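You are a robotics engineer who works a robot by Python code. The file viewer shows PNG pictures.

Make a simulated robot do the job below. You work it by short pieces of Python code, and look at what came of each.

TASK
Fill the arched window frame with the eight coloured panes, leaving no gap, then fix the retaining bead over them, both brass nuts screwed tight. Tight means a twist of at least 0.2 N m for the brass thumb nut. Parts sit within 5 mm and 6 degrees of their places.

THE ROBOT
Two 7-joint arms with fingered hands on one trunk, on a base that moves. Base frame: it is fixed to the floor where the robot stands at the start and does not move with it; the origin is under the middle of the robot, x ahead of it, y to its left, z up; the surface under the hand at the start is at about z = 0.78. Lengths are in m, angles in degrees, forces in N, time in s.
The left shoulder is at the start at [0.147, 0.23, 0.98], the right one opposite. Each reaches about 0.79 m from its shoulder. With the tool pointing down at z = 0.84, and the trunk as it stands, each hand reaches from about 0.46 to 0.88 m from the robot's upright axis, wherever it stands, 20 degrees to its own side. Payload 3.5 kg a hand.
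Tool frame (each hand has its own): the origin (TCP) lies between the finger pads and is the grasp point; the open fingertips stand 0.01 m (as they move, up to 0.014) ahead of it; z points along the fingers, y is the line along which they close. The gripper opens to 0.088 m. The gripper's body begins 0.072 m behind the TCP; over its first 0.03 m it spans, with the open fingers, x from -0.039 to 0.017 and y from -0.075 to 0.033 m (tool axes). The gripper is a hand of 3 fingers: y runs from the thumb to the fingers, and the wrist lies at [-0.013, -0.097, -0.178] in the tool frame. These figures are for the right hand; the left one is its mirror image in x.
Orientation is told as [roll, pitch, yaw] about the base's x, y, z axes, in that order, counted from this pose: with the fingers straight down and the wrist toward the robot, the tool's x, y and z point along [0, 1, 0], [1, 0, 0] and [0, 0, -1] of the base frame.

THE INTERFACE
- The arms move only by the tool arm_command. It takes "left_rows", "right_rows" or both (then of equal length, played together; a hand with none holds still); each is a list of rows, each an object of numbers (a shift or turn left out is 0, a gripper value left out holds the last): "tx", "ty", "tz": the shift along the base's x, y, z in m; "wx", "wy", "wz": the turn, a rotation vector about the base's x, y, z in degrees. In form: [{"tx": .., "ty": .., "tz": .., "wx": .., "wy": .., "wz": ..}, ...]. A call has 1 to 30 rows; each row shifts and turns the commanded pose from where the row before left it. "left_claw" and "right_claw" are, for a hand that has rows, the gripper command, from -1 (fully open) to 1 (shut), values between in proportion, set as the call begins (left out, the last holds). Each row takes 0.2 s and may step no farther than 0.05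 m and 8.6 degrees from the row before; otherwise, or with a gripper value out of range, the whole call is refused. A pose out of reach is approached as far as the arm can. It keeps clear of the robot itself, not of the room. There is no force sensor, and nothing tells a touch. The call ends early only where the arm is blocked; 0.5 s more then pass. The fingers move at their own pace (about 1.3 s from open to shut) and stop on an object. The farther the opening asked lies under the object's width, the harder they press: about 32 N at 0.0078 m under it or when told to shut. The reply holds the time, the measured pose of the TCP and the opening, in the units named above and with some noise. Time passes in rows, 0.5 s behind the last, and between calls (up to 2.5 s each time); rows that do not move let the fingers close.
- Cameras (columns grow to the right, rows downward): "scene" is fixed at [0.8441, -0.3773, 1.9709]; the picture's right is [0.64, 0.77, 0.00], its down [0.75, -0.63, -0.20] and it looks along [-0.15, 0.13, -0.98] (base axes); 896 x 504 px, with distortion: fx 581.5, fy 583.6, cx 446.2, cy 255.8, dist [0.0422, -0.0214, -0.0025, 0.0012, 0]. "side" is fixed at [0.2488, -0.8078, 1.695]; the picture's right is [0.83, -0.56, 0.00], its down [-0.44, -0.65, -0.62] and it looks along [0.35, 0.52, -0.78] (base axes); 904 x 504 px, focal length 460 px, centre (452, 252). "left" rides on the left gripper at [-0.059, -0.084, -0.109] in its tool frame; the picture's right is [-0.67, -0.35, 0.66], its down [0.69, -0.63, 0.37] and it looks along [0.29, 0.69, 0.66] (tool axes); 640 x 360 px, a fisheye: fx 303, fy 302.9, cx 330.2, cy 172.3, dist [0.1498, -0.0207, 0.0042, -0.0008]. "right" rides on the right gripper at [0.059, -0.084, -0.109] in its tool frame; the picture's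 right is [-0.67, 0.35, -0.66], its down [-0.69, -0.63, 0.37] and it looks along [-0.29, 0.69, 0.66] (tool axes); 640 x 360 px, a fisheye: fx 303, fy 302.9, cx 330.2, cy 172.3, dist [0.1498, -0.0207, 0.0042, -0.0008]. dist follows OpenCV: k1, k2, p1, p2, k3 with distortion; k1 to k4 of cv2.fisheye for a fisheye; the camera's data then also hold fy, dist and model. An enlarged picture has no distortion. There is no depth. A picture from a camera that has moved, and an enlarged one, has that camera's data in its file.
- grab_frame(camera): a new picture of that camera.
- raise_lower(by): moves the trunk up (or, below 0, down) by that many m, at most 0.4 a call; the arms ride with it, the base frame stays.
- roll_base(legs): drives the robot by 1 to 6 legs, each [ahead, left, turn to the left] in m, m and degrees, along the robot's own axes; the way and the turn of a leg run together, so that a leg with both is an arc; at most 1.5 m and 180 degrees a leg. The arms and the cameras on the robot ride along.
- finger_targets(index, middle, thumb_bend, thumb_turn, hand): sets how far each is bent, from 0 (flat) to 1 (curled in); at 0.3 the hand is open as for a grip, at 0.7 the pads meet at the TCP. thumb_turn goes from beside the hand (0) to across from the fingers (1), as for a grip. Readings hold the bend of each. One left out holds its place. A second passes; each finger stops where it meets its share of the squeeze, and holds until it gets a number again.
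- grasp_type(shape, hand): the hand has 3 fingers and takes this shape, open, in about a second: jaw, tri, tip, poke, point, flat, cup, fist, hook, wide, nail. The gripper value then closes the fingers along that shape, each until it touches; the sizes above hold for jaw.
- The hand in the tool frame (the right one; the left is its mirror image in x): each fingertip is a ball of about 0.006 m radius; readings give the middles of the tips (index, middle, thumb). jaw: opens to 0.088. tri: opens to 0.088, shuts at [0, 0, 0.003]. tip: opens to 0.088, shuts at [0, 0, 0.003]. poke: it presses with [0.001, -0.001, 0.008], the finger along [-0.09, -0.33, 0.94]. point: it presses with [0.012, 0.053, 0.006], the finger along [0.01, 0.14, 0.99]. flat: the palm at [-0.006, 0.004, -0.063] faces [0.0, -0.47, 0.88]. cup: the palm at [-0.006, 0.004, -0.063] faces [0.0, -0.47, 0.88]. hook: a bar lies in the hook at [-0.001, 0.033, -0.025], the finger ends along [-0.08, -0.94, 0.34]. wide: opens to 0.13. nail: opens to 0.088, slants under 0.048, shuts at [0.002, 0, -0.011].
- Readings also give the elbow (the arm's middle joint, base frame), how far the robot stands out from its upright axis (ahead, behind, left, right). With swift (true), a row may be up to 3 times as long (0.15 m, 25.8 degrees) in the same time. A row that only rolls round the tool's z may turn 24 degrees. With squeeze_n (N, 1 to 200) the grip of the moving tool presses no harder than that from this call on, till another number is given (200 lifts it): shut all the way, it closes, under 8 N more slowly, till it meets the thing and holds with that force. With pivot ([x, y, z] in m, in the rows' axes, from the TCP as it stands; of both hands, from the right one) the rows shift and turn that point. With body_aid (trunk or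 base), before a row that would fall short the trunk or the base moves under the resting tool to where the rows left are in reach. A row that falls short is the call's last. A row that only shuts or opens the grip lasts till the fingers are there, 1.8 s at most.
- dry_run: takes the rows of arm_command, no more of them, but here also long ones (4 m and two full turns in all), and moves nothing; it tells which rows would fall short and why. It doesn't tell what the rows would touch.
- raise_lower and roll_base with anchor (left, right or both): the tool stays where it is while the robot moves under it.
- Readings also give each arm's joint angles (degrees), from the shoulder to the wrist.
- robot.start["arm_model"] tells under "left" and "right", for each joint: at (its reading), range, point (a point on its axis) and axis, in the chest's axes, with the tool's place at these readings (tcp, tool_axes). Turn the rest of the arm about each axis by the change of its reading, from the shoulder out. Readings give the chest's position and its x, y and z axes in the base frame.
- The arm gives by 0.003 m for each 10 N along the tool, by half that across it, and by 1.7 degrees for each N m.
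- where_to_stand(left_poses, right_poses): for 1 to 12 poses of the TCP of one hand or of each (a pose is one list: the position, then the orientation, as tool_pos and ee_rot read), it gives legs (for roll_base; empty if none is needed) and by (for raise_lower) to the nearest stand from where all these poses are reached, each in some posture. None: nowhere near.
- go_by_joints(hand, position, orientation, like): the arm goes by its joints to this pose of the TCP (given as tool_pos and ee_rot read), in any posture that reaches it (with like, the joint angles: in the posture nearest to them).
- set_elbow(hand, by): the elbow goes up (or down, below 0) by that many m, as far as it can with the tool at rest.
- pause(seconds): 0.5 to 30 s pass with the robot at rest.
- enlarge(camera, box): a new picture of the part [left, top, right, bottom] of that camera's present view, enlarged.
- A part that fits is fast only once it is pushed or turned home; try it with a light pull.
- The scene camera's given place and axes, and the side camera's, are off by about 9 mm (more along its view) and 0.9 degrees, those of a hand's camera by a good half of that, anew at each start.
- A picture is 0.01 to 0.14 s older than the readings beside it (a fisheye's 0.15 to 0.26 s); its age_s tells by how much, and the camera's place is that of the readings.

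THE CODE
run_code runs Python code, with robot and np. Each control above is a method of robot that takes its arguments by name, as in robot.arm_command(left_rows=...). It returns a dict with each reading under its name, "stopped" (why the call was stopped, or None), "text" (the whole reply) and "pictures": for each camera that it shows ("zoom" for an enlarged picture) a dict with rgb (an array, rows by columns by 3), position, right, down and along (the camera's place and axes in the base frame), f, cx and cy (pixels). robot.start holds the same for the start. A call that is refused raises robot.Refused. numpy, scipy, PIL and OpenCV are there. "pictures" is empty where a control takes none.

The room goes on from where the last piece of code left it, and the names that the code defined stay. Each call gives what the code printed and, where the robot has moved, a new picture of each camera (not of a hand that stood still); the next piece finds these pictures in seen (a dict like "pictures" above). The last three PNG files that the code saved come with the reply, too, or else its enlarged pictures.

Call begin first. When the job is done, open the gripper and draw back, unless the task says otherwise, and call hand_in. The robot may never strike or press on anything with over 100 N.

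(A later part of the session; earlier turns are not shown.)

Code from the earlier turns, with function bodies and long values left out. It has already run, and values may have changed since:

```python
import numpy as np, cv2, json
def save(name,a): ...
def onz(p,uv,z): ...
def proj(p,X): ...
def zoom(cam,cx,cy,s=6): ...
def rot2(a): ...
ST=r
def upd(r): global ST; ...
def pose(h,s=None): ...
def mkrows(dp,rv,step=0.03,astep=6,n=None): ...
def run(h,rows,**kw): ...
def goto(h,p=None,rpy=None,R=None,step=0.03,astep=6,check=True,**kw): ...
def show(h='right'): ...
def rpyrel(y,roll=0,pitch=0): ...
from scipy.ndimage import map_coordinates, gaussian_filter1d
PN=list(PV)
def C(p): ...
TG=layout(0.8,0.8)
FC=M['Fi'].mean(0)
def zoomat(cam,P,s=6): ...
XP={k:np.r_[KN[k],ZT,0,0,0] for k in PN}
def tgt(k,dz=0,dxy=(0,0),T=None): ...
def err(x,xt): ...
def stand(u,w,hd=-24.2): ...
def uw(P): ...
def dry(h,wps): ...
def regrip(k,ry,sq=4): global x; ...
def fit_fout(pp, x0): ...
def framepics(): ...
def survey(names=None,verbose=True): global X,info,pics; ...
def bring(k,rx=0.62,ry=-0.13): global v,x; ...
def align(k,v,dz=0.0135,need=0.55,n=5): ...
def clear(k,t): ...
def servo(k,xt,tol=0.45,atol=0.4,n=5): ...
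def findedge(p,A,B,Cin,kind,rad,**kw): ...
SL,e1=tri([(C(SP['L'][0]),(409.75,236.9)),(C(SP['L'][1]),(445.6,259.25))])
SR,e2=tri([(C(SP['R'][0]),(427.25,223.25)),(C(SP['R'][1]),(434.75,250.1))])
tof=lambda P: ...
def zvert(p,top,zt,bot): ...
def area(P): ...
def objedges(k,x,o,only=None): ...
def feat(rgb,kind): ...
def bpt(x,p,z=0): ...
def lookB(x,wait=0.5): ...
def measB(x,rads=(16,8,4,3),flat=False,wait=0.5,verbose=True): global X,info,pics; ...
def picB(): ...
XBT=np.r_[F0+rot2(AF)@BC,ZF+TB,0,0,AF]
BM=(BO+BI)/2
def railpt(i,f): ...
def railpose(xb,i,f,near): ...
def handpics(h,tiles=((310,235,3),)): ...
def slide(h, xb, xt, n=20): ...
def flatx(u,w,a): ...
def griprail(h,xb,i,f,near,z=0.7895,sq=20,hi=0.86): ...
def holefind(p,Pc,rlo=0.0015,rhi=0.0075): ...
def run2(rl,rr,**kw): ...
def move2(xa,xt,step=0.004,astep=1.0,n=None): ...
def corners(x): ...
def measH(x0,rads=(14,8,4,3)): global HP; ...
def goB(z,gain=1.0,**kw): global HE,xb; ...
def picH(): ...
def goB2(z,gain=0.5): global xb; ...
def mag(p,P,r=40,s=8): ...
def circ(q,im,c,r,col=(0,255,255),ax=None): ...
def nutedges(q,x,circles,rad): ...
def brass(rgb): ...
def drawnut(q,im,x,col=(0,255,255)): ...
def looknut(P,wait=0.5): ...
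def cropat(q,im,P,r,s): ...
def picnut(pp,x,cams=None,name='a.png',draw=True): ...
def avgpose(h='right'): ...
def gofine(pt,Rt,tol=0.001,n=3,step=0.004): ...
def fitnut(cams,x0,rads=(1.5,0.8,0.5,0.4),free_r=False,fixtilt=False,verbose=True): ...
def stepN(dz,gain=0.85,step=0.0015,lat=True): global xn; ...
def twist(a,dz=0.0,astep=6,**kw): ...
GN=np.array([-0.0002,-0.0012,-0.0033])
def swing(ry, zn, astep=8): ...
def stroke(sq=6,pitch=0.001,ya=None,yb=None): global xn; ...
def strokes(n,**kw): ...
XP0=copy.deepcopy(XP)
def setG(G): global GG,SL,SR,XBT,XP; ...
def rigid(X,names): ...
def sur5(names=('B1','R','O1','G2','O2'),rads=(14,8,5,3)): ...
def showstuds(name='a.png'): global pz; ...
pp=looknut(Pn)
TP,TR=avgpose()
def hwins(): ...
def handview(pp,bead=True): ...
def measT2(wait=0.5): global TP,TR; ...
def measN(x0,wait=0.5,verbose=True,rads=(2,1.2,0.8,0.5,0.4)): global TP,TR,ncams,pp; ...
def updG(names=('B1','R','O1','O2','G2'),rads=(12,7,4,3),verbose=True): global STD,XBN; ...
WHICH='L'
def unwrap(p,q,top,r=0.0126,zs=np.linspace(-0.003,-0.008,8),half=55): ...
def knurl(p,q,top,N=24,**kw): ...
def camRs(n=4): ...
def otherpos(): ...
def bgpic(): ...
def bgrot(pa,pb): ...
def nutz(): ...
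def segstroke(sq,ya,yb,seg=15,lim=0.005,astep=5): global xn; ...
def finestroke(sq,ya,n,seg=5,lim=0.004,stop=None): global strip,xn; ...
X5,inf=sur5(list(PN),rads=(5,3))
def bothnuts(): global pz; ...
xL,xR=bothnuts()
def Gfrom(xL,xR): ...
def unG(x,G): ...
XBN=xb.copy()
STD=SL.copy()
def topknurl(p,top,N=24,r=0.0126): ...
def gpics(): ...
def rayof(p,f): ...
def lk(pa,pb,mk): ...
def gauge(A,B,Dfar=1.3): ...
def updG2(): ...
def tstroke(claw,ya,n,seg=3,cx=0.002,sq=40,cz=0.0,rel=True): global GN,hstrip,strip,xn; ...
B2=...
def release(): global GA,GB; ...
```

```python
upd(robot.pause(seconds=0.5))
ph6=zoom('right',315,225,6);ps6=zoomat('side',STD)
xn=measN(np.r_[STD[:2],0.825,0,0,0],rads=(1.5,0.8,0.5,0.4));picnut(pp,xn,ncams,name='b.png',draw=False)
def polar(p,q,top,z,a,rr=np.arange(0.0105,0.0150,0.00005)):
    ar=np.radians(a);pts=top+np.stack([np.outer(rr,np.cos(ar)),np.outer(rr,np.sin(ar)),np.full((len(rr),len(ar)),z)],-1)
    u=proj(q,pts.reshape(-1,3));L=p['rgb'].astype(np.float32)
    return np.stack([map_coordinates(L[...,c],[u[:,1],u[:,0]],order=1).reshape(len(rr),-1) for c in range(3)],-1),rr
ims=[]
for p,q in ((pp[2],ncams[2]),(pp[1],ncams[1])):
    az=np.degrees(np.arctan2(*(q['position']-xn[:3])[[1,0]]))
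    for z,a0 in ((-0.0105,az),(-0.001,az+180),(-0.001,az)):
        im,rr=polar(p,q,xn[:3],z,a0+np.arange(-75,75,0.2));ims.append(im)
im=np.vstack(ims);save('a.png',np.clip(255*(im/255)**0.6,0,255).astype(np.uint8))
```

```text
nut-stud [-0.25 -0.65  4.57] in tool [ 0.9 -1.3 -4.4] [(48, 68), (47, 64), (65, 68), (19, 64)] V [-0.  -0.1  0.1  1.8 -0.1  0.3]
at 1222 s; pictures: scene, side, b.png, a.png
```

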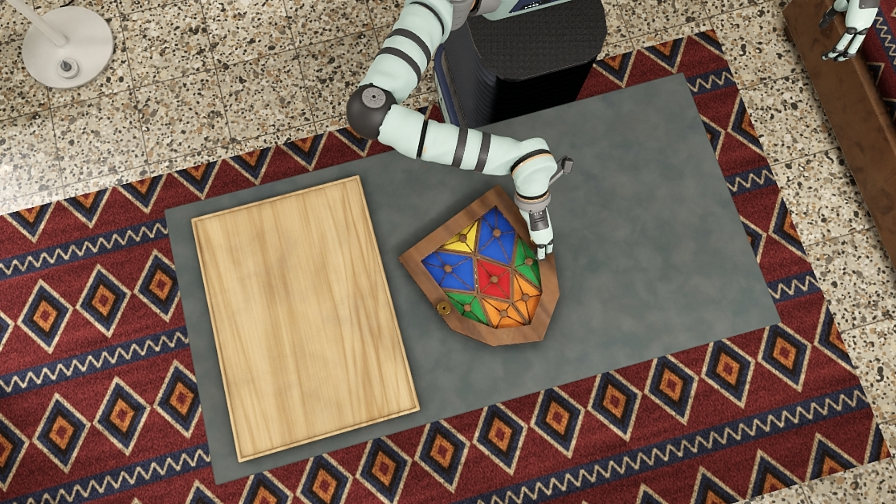

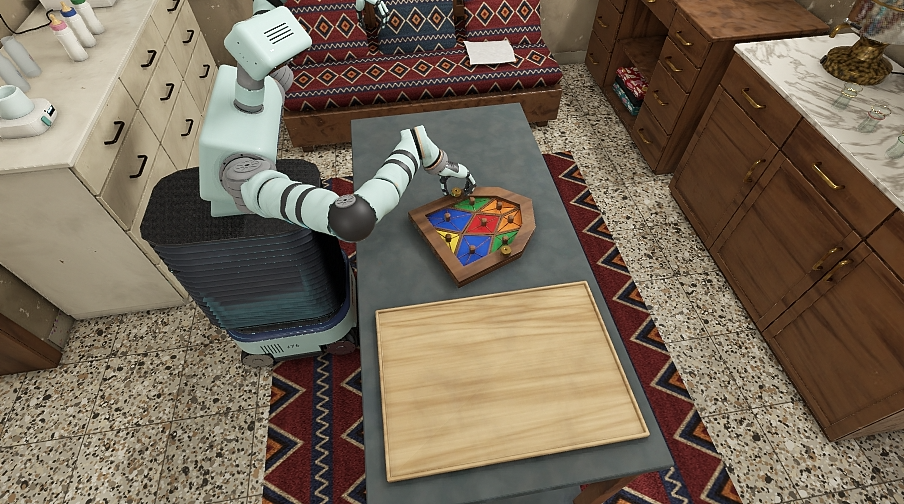

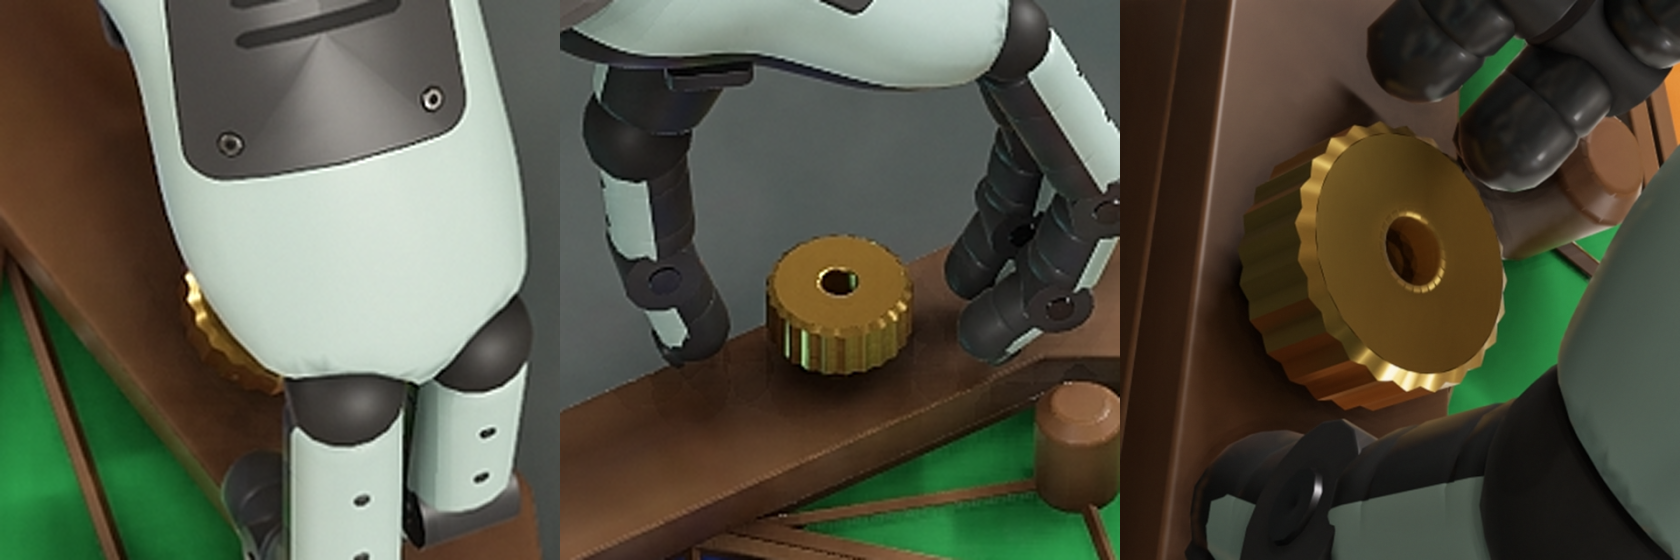

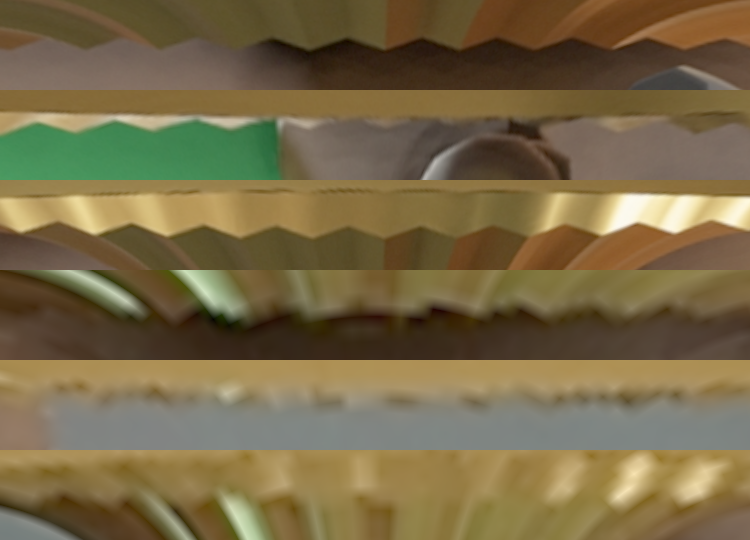

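```python
def teeth(p=None,x0=None):
    # angle of the nut (mod 15 deg) from the zigzag of its upper and lower edge in the hand camera
    p=zoom('right',315,225,6) if p is None else p;q=C(p)
    x=np.r_[STD[:2],0.8250,0,0,0] if x0 is None else x0
    x,cnt=fitnut([q],x,rads=(3,2,1.2,0.8,0.5,0.4),fixtilt=True,verbose=False)
    az=np.degrees(np.arctan2(*(q['position']-x[:3])[[1,0]]));out=[]
    for z in (-0.001,-0.0105):
        a=az+np.arange(-50,25,0.25);im,rr=polar(p,q,x[:3],z,a,np.arange(0.0120,0.0142,0.00005))
        g=np.linalg.norm(gaussian_filter1d(np.log(im+10),1.5,axis=0,order=1),axis=2)
        best=None
        for ph in np.arange(0,15,0.25):
            tri_=np.abs(((a-ph)/15)%1-0.5)*2
            for r0 in np.arange(0.0122,0.0133,0.00005):
                s=np.minimum(map_coordinates(g,[(r0+0.0006*tri_-rr[0])/0.00005,np.arange(len(a))],order=1),0.1).mean()
                if best is None or s>best[0]:best=(s,ph)
        out.append(best)
    return out[0][1],out[1][1],round(float(out[0][0]),3),np.round(TR.T@(x[:3]-TP)*1000,1),p
def tstroke(claw,ya,n,seg=5,cx=0.002,sq=40,cz=0.0):
    global xn,GN
    g0=GN.copy();GN=g0+[cx,0,cz]
    try: e=swing(ya,0.8250)
    finally: GN=g0
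    ims=[]
    def kn():
        t=teeth();ims.append(cv2.resize(t[4]['rgb'][80:560,60:540],(280,280),interpolation=cv2.INTER_AREA));return t[:3]
    def st(): return np.round(np.array(ST['right_fingertips'])*1000).astype(int).tolist(),ST['right_gripper_width']
    k0=kn();print('nut in tool',np.round(TR.T@(np.r_[STD[:2],0.825]-TP)*1000,1))
    run('right',[dict(tx=0)]*4,right_claw=claw,squeeze_n=sq);k=kn();print('teeth open/closed',k0,k,*st())
    c=STD[:2]-TP[:2];tot=(k[0]-k0[0]+7.5)%15-7.5
    for i in range(n):
        d=c-rot2(-seg)@c;c=rot2(-seg)@c
        run('right',mkrows(np.r_[d,0],[0,0,-seg],0.01,seg)+[dict(tx=0)]*2)
        k1=kn();dk=(k1[0]-k[0]+10)%15-10;k=k1;tot+=dk
        print('  hand',-seg*(i+1),'nut',round(tot,1),k,*st())
        if ST['right_fingertips'][2][0]>0.004:print('thumb slipping');break
    g=release();k1=kn();print('  after release nut',round(tot+(k1[0]-k[0]+7.5)%15-7.5,1),k1);updG()
    im=np.hstack(ims);W=280*5
    im=np.pad(im,((0,0),(0,-im.shape[1]%W),(0,0)));save('a.png',np.vstack([im[:,i:i+W] for i in range(0,im.shape[1],W)]))
print(teeth()[:4],teeth()[:4])
tstroke(0.82,25,7,cx=0.0015)
```

```text
(np.float64(1.25), np.float64(1.25), 0.097, array([ 1.9, -1.6, -3. ])) (np.float64(1.0), np.float64(1.0), 0.098, array([ 1.8, -1.5, -2.8]))
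nut in tool [ 0.8 -1.4 -3.2]
teeth open/closed (np.float64(1.75), np.float64(0.75), 0.099) (np.float64(1.0), np.float64(2.5), 0.077) [[4, 17, 2], [-7, 13, 2], [3, -15, 2]] 0.0161
  hand -5 nut 0.0 (np.float64(1.75), np.float64(2.0), 0.093) [[4, 16, 4], [-7, 13, 2], [1, -15, 2]] 0.0159
  hand -10 nut 0.0 (np.float64(1.75), np.float64(1.5), 0.095) [[6, 15, 3], [-7, 13, 2], [-1, -15, 3]] 0.0159
  hand -15 nut 0.2 (np.float64(2.0), np.float64(1.75), 0.098) [[10, 13, 3], [-9, 13, 3], [-4, -14, 2]] 0.0138
  hand -20 nut -0.2 (np.float64(1.5), np.float64(1.25), 0.098) [[9, 15, 3], [-9, 13, 2], [-3, -14, 2]] 0.0158
  hand -25 nut -0.8 (np.float64(1.0), np.float64(0.5), 0.099) [[6, 14, 3], [-7, 12, 3], [-3, -14, 2]] 0.0143
  hand -30 nut -1.8 (np.float64(0.0), np.float64(8.25), 0.006) [[10, 16, 2], [-8, 9, 2], [-1, -12, 1]] 0.0136
  hand -35 nut -7.5 (np.float64(9.25), np.float64(13.0), 0.005) [[10, 14, 3], [-8, 10, 2], [-1, -12, 1]] 0.0134
  spring-back (array([0.121, 0.028, 0.016]), array([ 2.3 ,  0.85, -1.03]), 158, 67, 0.015) readings [0.18 0.17 0.09] => torque -0.01
  after release nut -2.8 (np.float64(14.0), np.float64(2.5), 0.015)
G [-6.69  3.75  0.49] stud moved [6.74 4.74] res 8.16
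at 1235 s; pictures: scene, right, side, a.png
```

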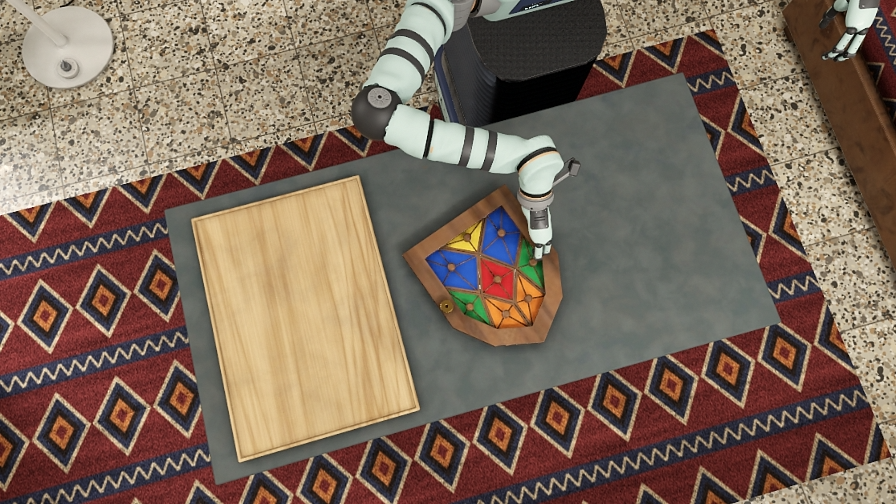

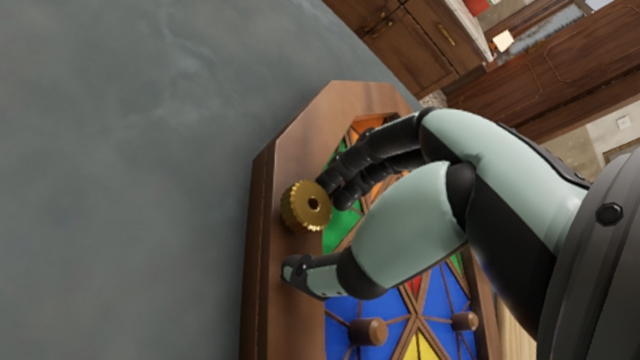

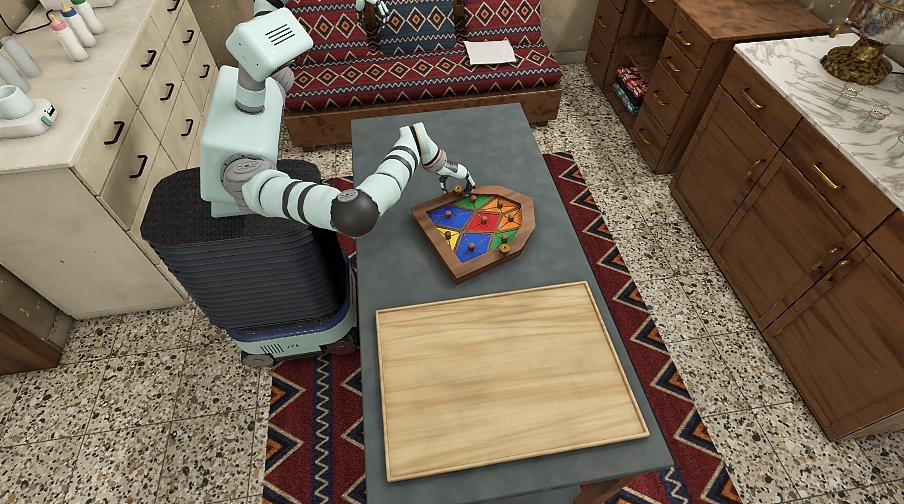

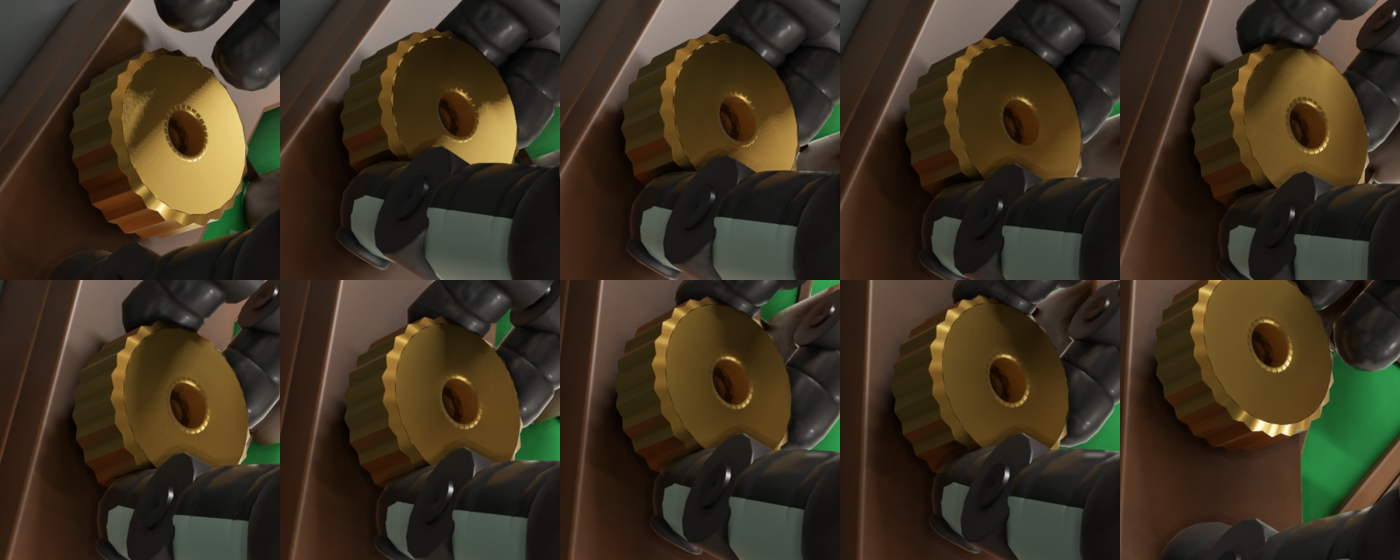

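```python
run('right',mkrows([0,0,0.03],[0,0,0],0.005))
p,R=pose('right')
goto('right',np.r_[p[:2]+[-0.03,0.10],0.92],R=R,step=0.02)
upd(robot.pause(seconds=0.5))
def rebase():
    global XBN,STD,xL,xR,X5
    global WHICH
    w=WHICH;est={}
    for W_ in ('L','R'):
        WHICH=W_;est['R' if W_=='L' else 'L']=otherpos()
    WHICH=w
    G,res=Gfrom(est['L'],est['R']);G0=GG.copy();setG(G)
    xL,xR=bothnuts();G,res=Gfrom(xL,xR);setG(G)
    X5,inf=sur5(list(PN),rads=(7,4,3))
    for d in PN: XP0[d]=unG(X5[d],G)
    setG(G);b=XBN.copy();b[:2]=FC+rot2(G[2]-G0[2])@(b[:2]-FC-G0[:2])+G[:2];b[5]+=G[2]-G0[2]
    XBN=measB(XBT+[0,0,0.0009,0,0,0],rads=(8,4,3),verbose=False);STD=(SL if WHICH=='L' else SR).copy()
    print('G',np.round(G*[1000,1000,1],2),'bead',err(XBN,XBT))
    print({d:err(XP0[d],tgt(d,0,(0,0),TG))[[0,1,5]].tolist() for d in PN})
rebase()
print(uw(SL),uw(SR),[np.round(uw(bpt(XBN,b)),3) for b in BM])
show('left')
save('a.png',zoomat('scene',np.r_[XP['R'][:2],0.8],3)['rgb'])
```

```text
no nut
Traceback (most recent call last):
  File "code124", line 21, in <module>
    rebase()
    ~~~~~~^^
  File "code124", line 14, in rebase
    xL,xR=bothnuts();G,res=Gfrom(xL,xR);setG(G)
          ~~~~~~~~^^
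  File "code116", line 7, in bothnuts
    x,cnt=fitnut([C(p) for p in ps],np.r_[S[:2],0.8251,0,0,0],rads=(3,2,1.2,0.8,0.5,0.4),fixtilt=True,verbose=False);out.append(x[:3]);print(np.round(x[:3]*1000,2),list(cnt.values()))
                                                                                                                                                                         ^^^^^^^^^^
AttributeError: 'NoneType' object has no attribute 'values'
at 1239 s; pictures: scene, right, side, 3349_zoom.png, 3350_zoom.png, 3351_zoom.png
```

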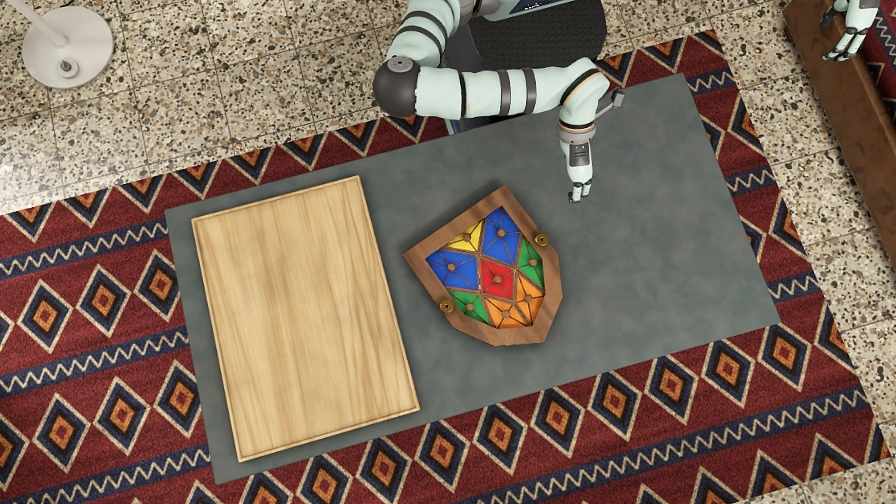

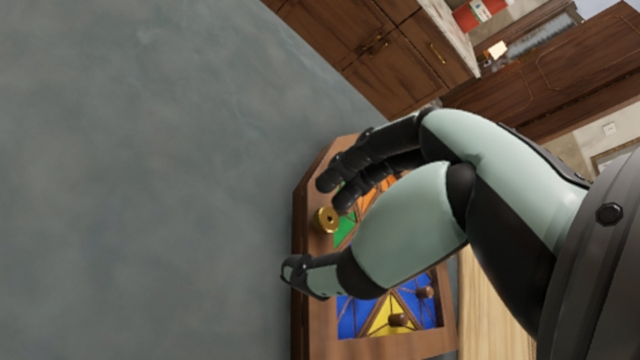

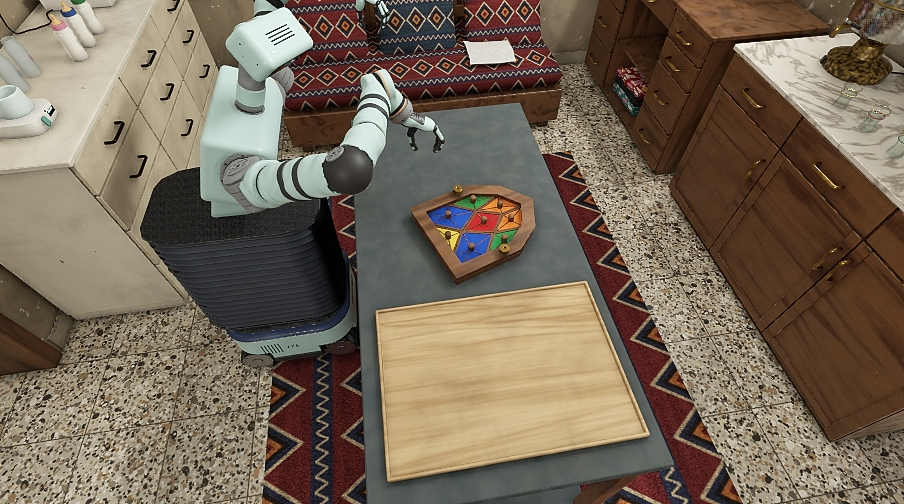

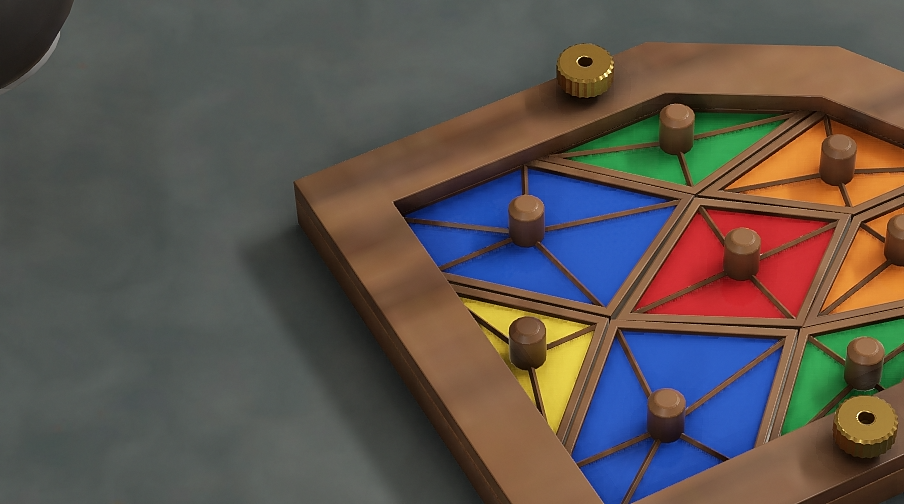

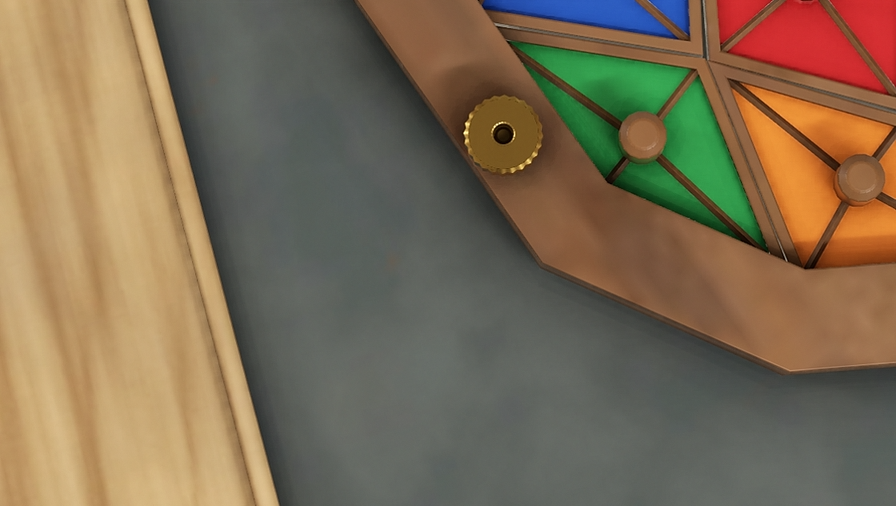

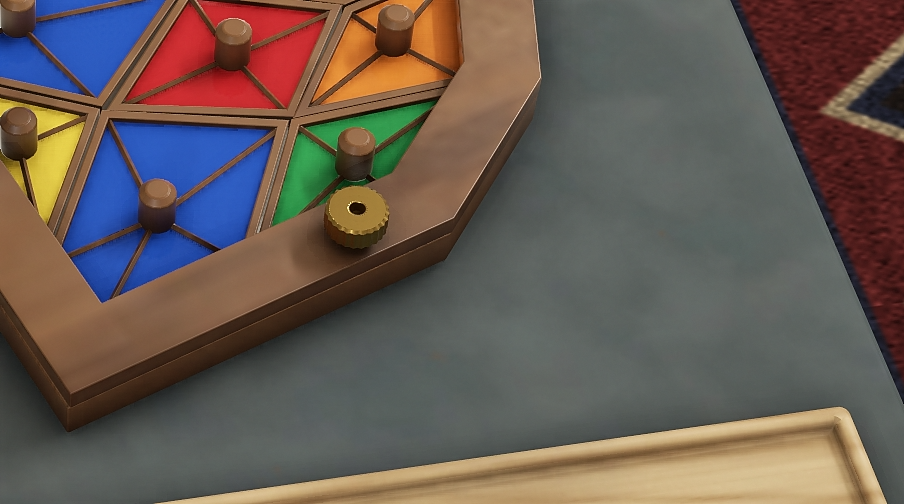

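```python
def rebase(pl=None,pr=None):
    global XBN,STD,xL,xR,X5
    if pl is not None:
        q=robot.grab_frame(camera='scene')['pictures']['scene'];q['cam']='scene';q=C(q)
        e=onz(q,np.array([pl,pr],float),0.825);G,res=Gfrom(e[0],e[1]);setG(G)
    for i in range(2):
        xL,xR=bothnuts();G,res=Gfrom(xL,xR);setG(G)
    X5,inf=sur5(list(PN),rads=(7,4,3))
    for d in PN: XP0[d]=unG(X5[d],G)
    setG(G)
    XBN=measB(XBT+[0,0,0.0009,0,0,0],rads=(8,4,3),verbose=False);STD=(SL if WHICH=='L' else SR).copy()
    print('G',np.round(G*[1000,1000,1],2),'bead',err(XBN,XBT))
    print({d:err(XP0[d],tgt(d,0,(0,0),TG))[[0,1,5]].tolist() for d in PN})
rebase((542,240),(446,306))
print(uw(SL),uw(SR),[np.round(uw(bpt(XBN,b)),3) for b in BM])
show('left');print(uw(np.r_[ST['robot x, y, heading'][:2],0]))
showstuds()
```

```text
[755.81 -62.68 824.91] [(72, 72), (40, 49), (56, 72), (39, 63)]
[ 736.88 -296.2   824.95] [(72, 72), (28, 36), (69, 72), (48, 67)]
[755.8  -62.67 824.9 ] [(72, 72), (42, 49), (53, 72), (40, 64)]
[ 736.88 -296.2   824.94] [(72, 72), (25, 34), (69, 72), (47, 67)]
G [-6.15  4.44 -0.02] bead [-0.22 -0.24  0.94  0.25  0.    0.18]
{'Y': [0.36, -0.4, 0.08], 'B1': [1.07, -0.27, 0.07], 'R': [0.75, -0.79, 1.38], 'B2': [-0.02, -0.7, 0.03], 'O1': [0.8, -0.52, 0.09], 'G1': [0.21, -0.5, -0.0], 'G2': [0.42, -0.18, 0.17], 'O2': [0.08, -0.92, 0.1]}
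[0.7147 0.2537] [0.7934 0.0335] [array([0.598, 0.208]), array([0.748, 0.262]), array([0.827, 0.247]), array([0.892, 0.193]), array([0.876, 0.11 ]), array([0.826, 0.048]), array([ 0.675, -0.006])]
left [0.822, 0.5008, 1.0204] [0.0, 0.2, -34.4] w 0.0458 q [130.8, 119.3, -70.6, 117.0, 138.5, -100.4, 52.2] el [0.6153, 0.7584, 1.0519] base [0.2628, 0.3411, -24.1] t 1239.7
[0.0991 0.419 ]
at 1240 s; pictures: scene, side, a.png
```

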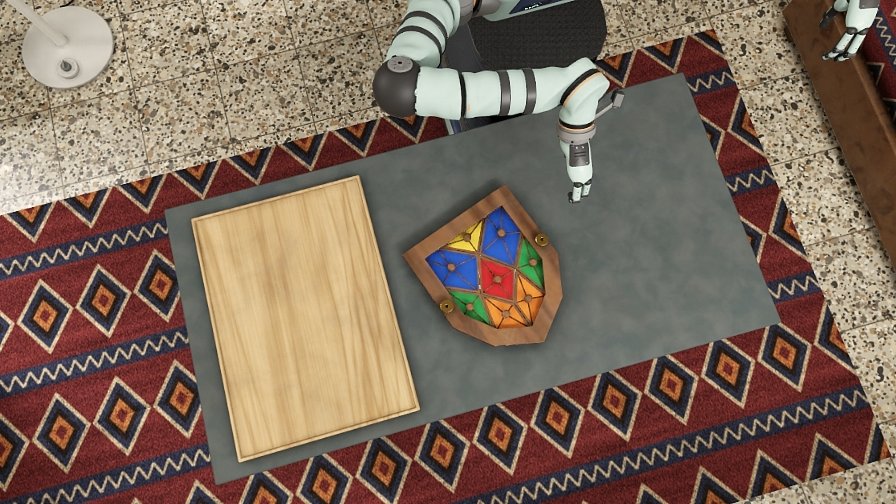

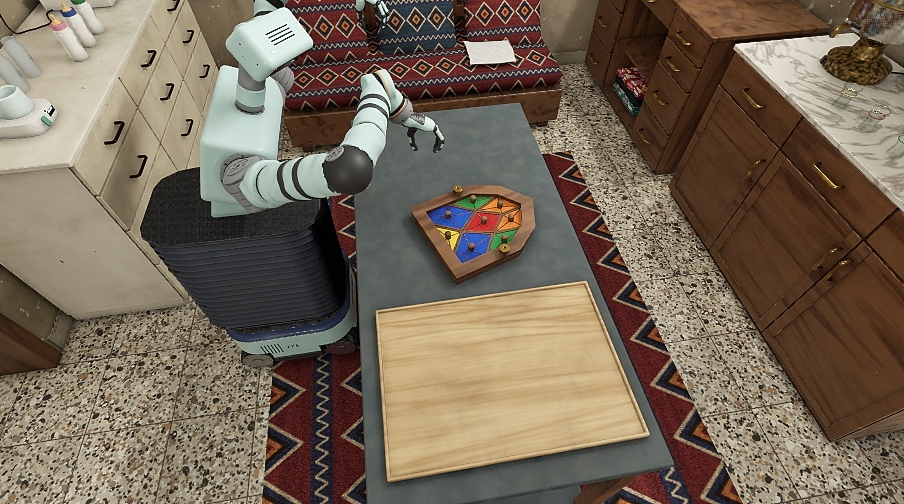

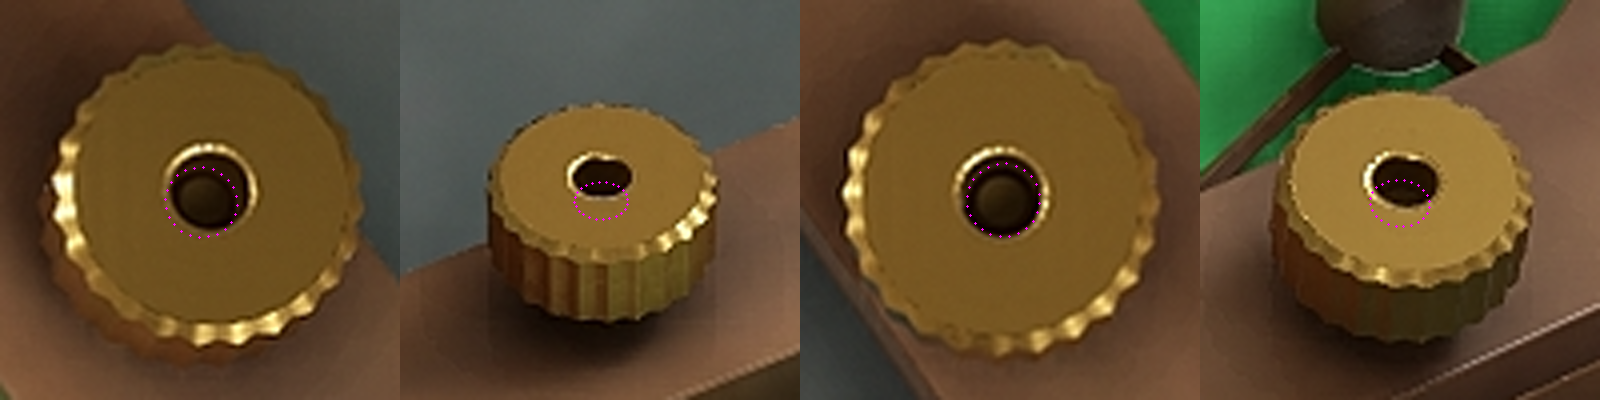

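```python
WHICH='R';STD=SR.copy()
stand(0.15,0.18)
show('right');show('left')
PP=bpt(XBN,BM[2]);print(PP)
print(dry('left',[(np.r_[PP[:2],0.90],rpyrel(-45)),(np.r_[PP[:2],0.805],rpyrel(-45))]))
goto('right',np.r_[STD[:2],0.90],rpyrel(20),step=0.025)
goto('left',np.r_[PP[:2],0.90],rpyrel(-45),step=0.025)
run('left',[dict(tx=0)]*6,left_claw=1,squeeze_n=15)
goto('left',np.r_[PP[:2],0.835],rpyrel(-45),step=0.012)
show('right');show('left');print(ST['left_fingertips'],ST['left_shape'])
upd(robot.pause(seconds=0.5))
save('a.png',zoomat('side',np.r_[PP[:2],0.82],5)['rgb'])
```

```text
right [0.669, -0.2109, 0.9153] [-0.1, -0.1, -33.9] w 0.0394 q [135.5, 64.3, -85.4, 120.3, 112.8, -105.6, 129.0] el [0.4091, -0.3985, 1.106] base [0.2091, 0.0995, -24.0] t 1243.0
left [0.773, 0.2601, 1.0194] [0.0, 0.3, -34.1] w 0.0458 q [131.7, 121.9, -69.3, 119.1, 140.2, -101.6, 52.8] el [0.5423, 0.5203, 1.0434] base [0.2091, 0.0995, -24.0] t 1243.0
[ 0.8548 -0.1155  0.8078]
(4, 'every row is in reach')
right [0.7333, -0.2977, 0.9013] [-0.1, 0.0, -3.9] w 0.0394 q [114.5, 71.3, -70.2, 103.1, 103.7, -81.0, 65.5] el [0.3834, -0.4422, 1.034] base [0.2091, 0.0995, -24.0] t 1254.0
left [0.8545, -0.1152, 0.8385] [-0.2, 0.0, -69.4] w 0.0 q [112.1, 56.3, -75.9, 86.4, 108.3, -63.7, 29.2] el [0.7448, 0.2572, 1.0066] base [0.2091, 0.0995, -24.0] t 1254.0
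[[-0.0087, 0.0016, 0.0033], [0.0102, -0.0032, 0.0005], [-0.0002, 0.0009, 0.0001]] tri
at 1255 s; pictures: scene, right, left, side, a.png
```

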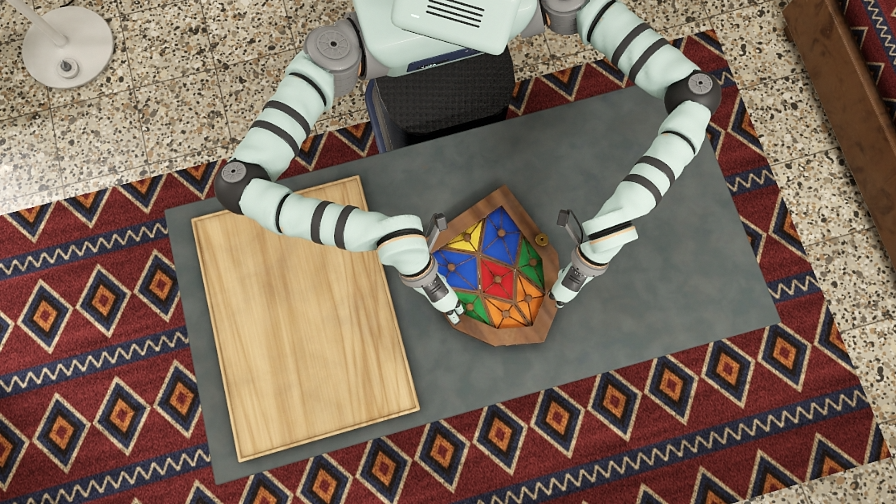

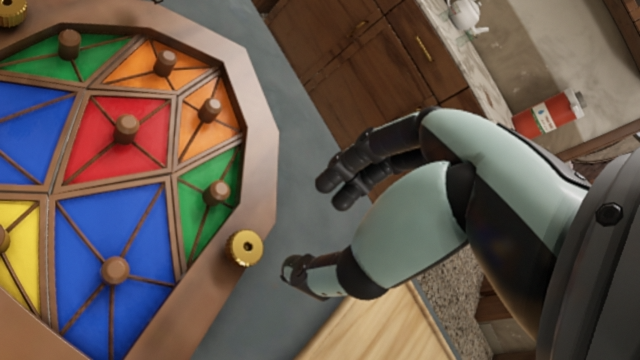

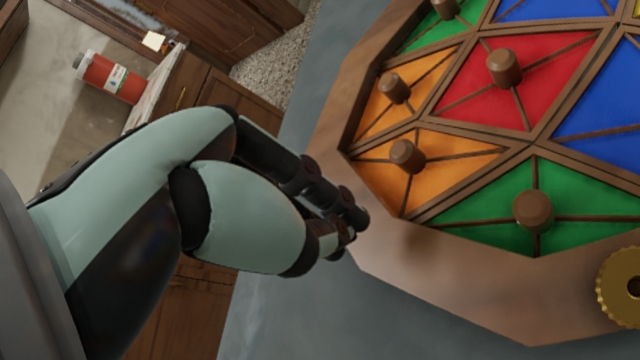

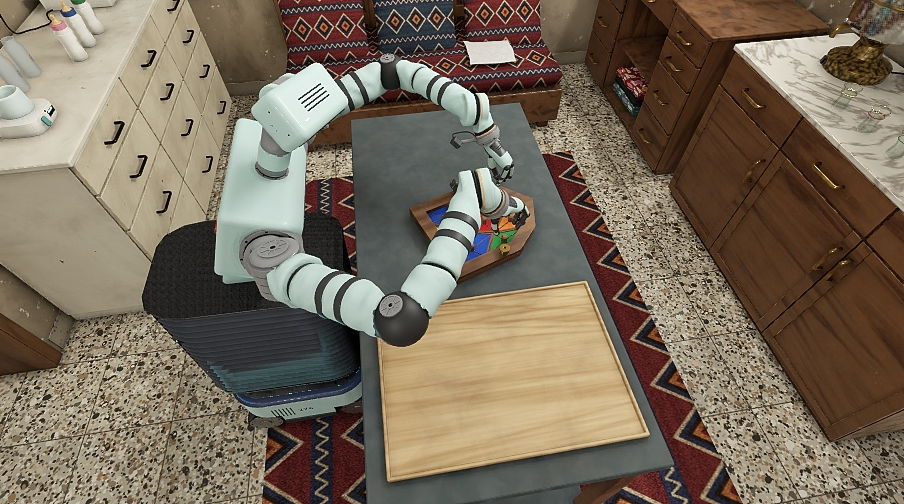

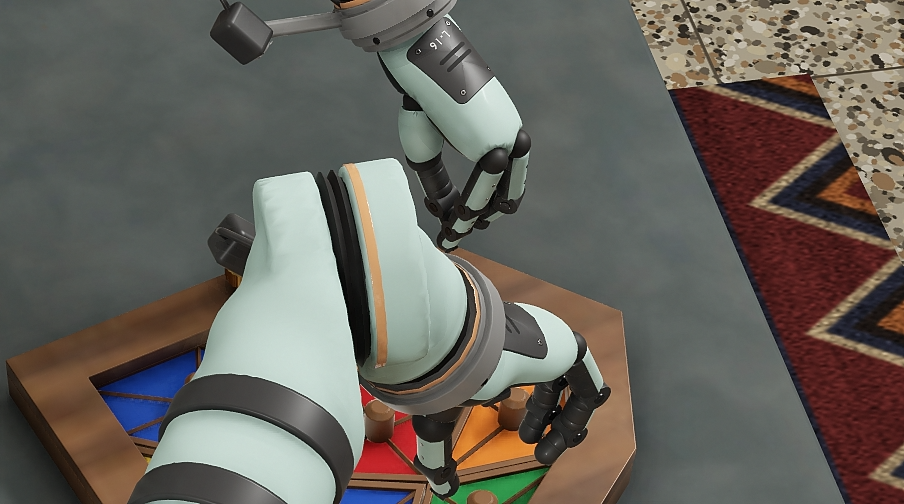

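```python
run('left',[dict(tx=0)]*4,left_claw=0.7,squeeze_n=200)
run('left',[dict(tx=0)]*3,left_claw=0.9);print(ST['left_fingertips'])
def pressL(PP,depth=0.009):
    global PRESS
    p,R=avgpose('left');run('left',mkrows(np.r_[PP[:2],0.822]-p,[0,0,0],0.004)+[dict(tx=0)]*2)
    zs=[]
    for i in range(2):
        upd(robot.pause(seconds=0.5));zs.append(avgpose('left')[0][2])
    zc=np.mean(zs);print('start',round(zc,4));PRESS=0
    for i in range(10):
        run('left',mkrows([0,0,-0.002],[0,0,0],0.001)+[dict(tx=0)]);zc-=0.002;PRESS+=0.002
        z=avgpose('left')[0][2];print('  asked',round(zc,4),'is',round(z,4),'gives %.1f mm'%((z-zc)*1000),np.round(np.array(ST['left_fingertips'])*1000).astype(int).tolist())
        if ST['stopped'] or z-zc>depth or z<0.811:break
pressL(PP,0.008)
upd(robot.pause(seconds=0.5))
save('a.png',zoom('left',350,225,3)['rgb'])
```

```text
[[-0.0084, 0.0083, 0.0034], [0.0073, 0.0079, 0.0029], [-0.0002, -0.0082, 0.0019]]
Traceback (most recent call last):
  File "code127", line 15, in <module>
    pressL(PP,0.008)
    ~~~~~~^^^^^^^^^^
  File "code127", line 6, in pressL
    p,R=avgpose('left');run('left',mkrows(np.r_[PP[:2],0.822]-p,[0,0,0],0.004)+[dict(tx=0)]*2)
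        ~~~~~~~^^^^^^^^
  File "code74", line 33, in avgpose
    q=robot.grab_frame(camera=h)['pictures'][h];Rm,tm=MOUNT[h];R=camR(q).T@Rm.T;p=q['position']-R@tm
                                                      ~~~~~^^^
KeyError: 'left'
at 1258 s; pictures: scene, left, side
```

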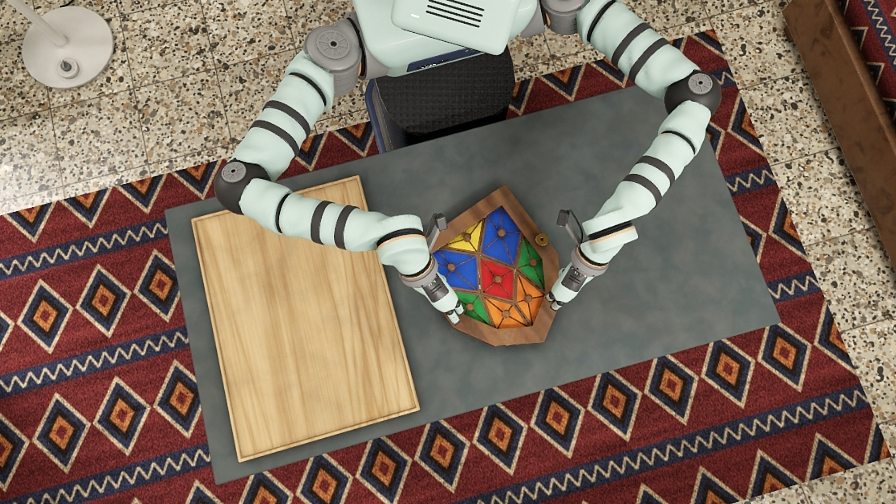

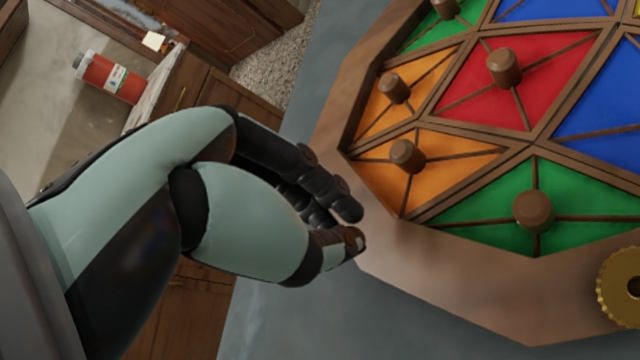

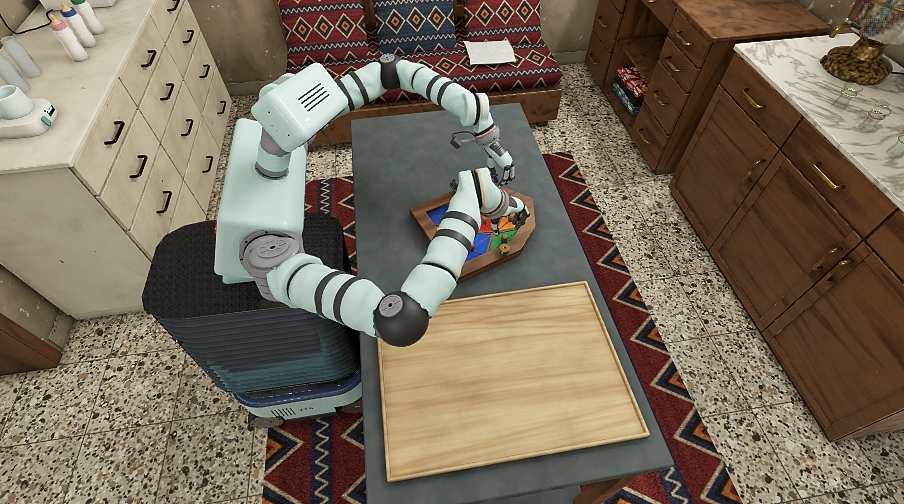

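```python
def pressL(PP,depth=0.009):
    global PRESS
    p,R=pose('left');run('left',mkrows(np.r_[PP[:2],0.822]-p,[0,0,0],0.004)+[dict(tx=0)]*2)
    zs=[]
    for i in range(2):
        upd(robot.pause(seconds=0.5));zs.append(pose('left')[0][2])
    zc=np.mean(zs);print('start',round(zc,4));PRESS=0
    for i in range(10):
        run('left',mkrows([0,0,-0.002],[0,0,0],0.001)+[dict(tx=0)]);zc-=0.002;PRESS+=0.002
        z=pose('left')[0][2];print('  asked',round(zc,4),'is',round(z,4),'gives %.1f mm'%((z-zc)*1000),np.round(np.array(ST['left_fingertips'])*1000).astype(int).tolist())
        if ST['stopped'] or z-zc>depth or z<0.810:break
pressL(PP,0.008)
upd(robot.pause(seconds=0.5));show('left')
save('a.png',zoom('left',350,225,3)['rgb'])
```

```text
start 0.821
  asked 0.819 is 0.82 gives 1.0 mm [[-8, 8, 3], [7, 8, 3], [0, -9, 2]]
  asked 0.817 is 0.8176 gives 0.6 mm [[-8, 8, 3], [7, 8, 3], [0, -9, 2]]
  asked 0.815 is 0.8181 gives 3.1 mm [[-6, 8, 5], [7, 8, 3], [0, -9, 2]]
  asked 0.813 is 0.8176 gives 4.6 mm [[-8, 8, 3], [7, 8, 3], [0, -8, 3]]
  asked 0.811 is 0.8178 gives 6.8 mm [[-6, 8, 3], [7, 8, 3], [0, -8, 3]]
  asked 0.809 is 0.8178 gives 8.8 mm [[-8, 8, 3], [7, 8, 3], [0, -8, 3]]
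left [0.855, -0.1154, 0.8178] [-0.2, -0.4, -69.1] w 0.0049 q [109.5, 55.6, -76.0, 86.2, 105.2, -61.2, 28.9] el [0.7468, 0.2599, 0.9938] base [0.2091, 0.0995, -24.0] t 1266.2
at 1266 s; pictures: scene, left, side, a.png
```

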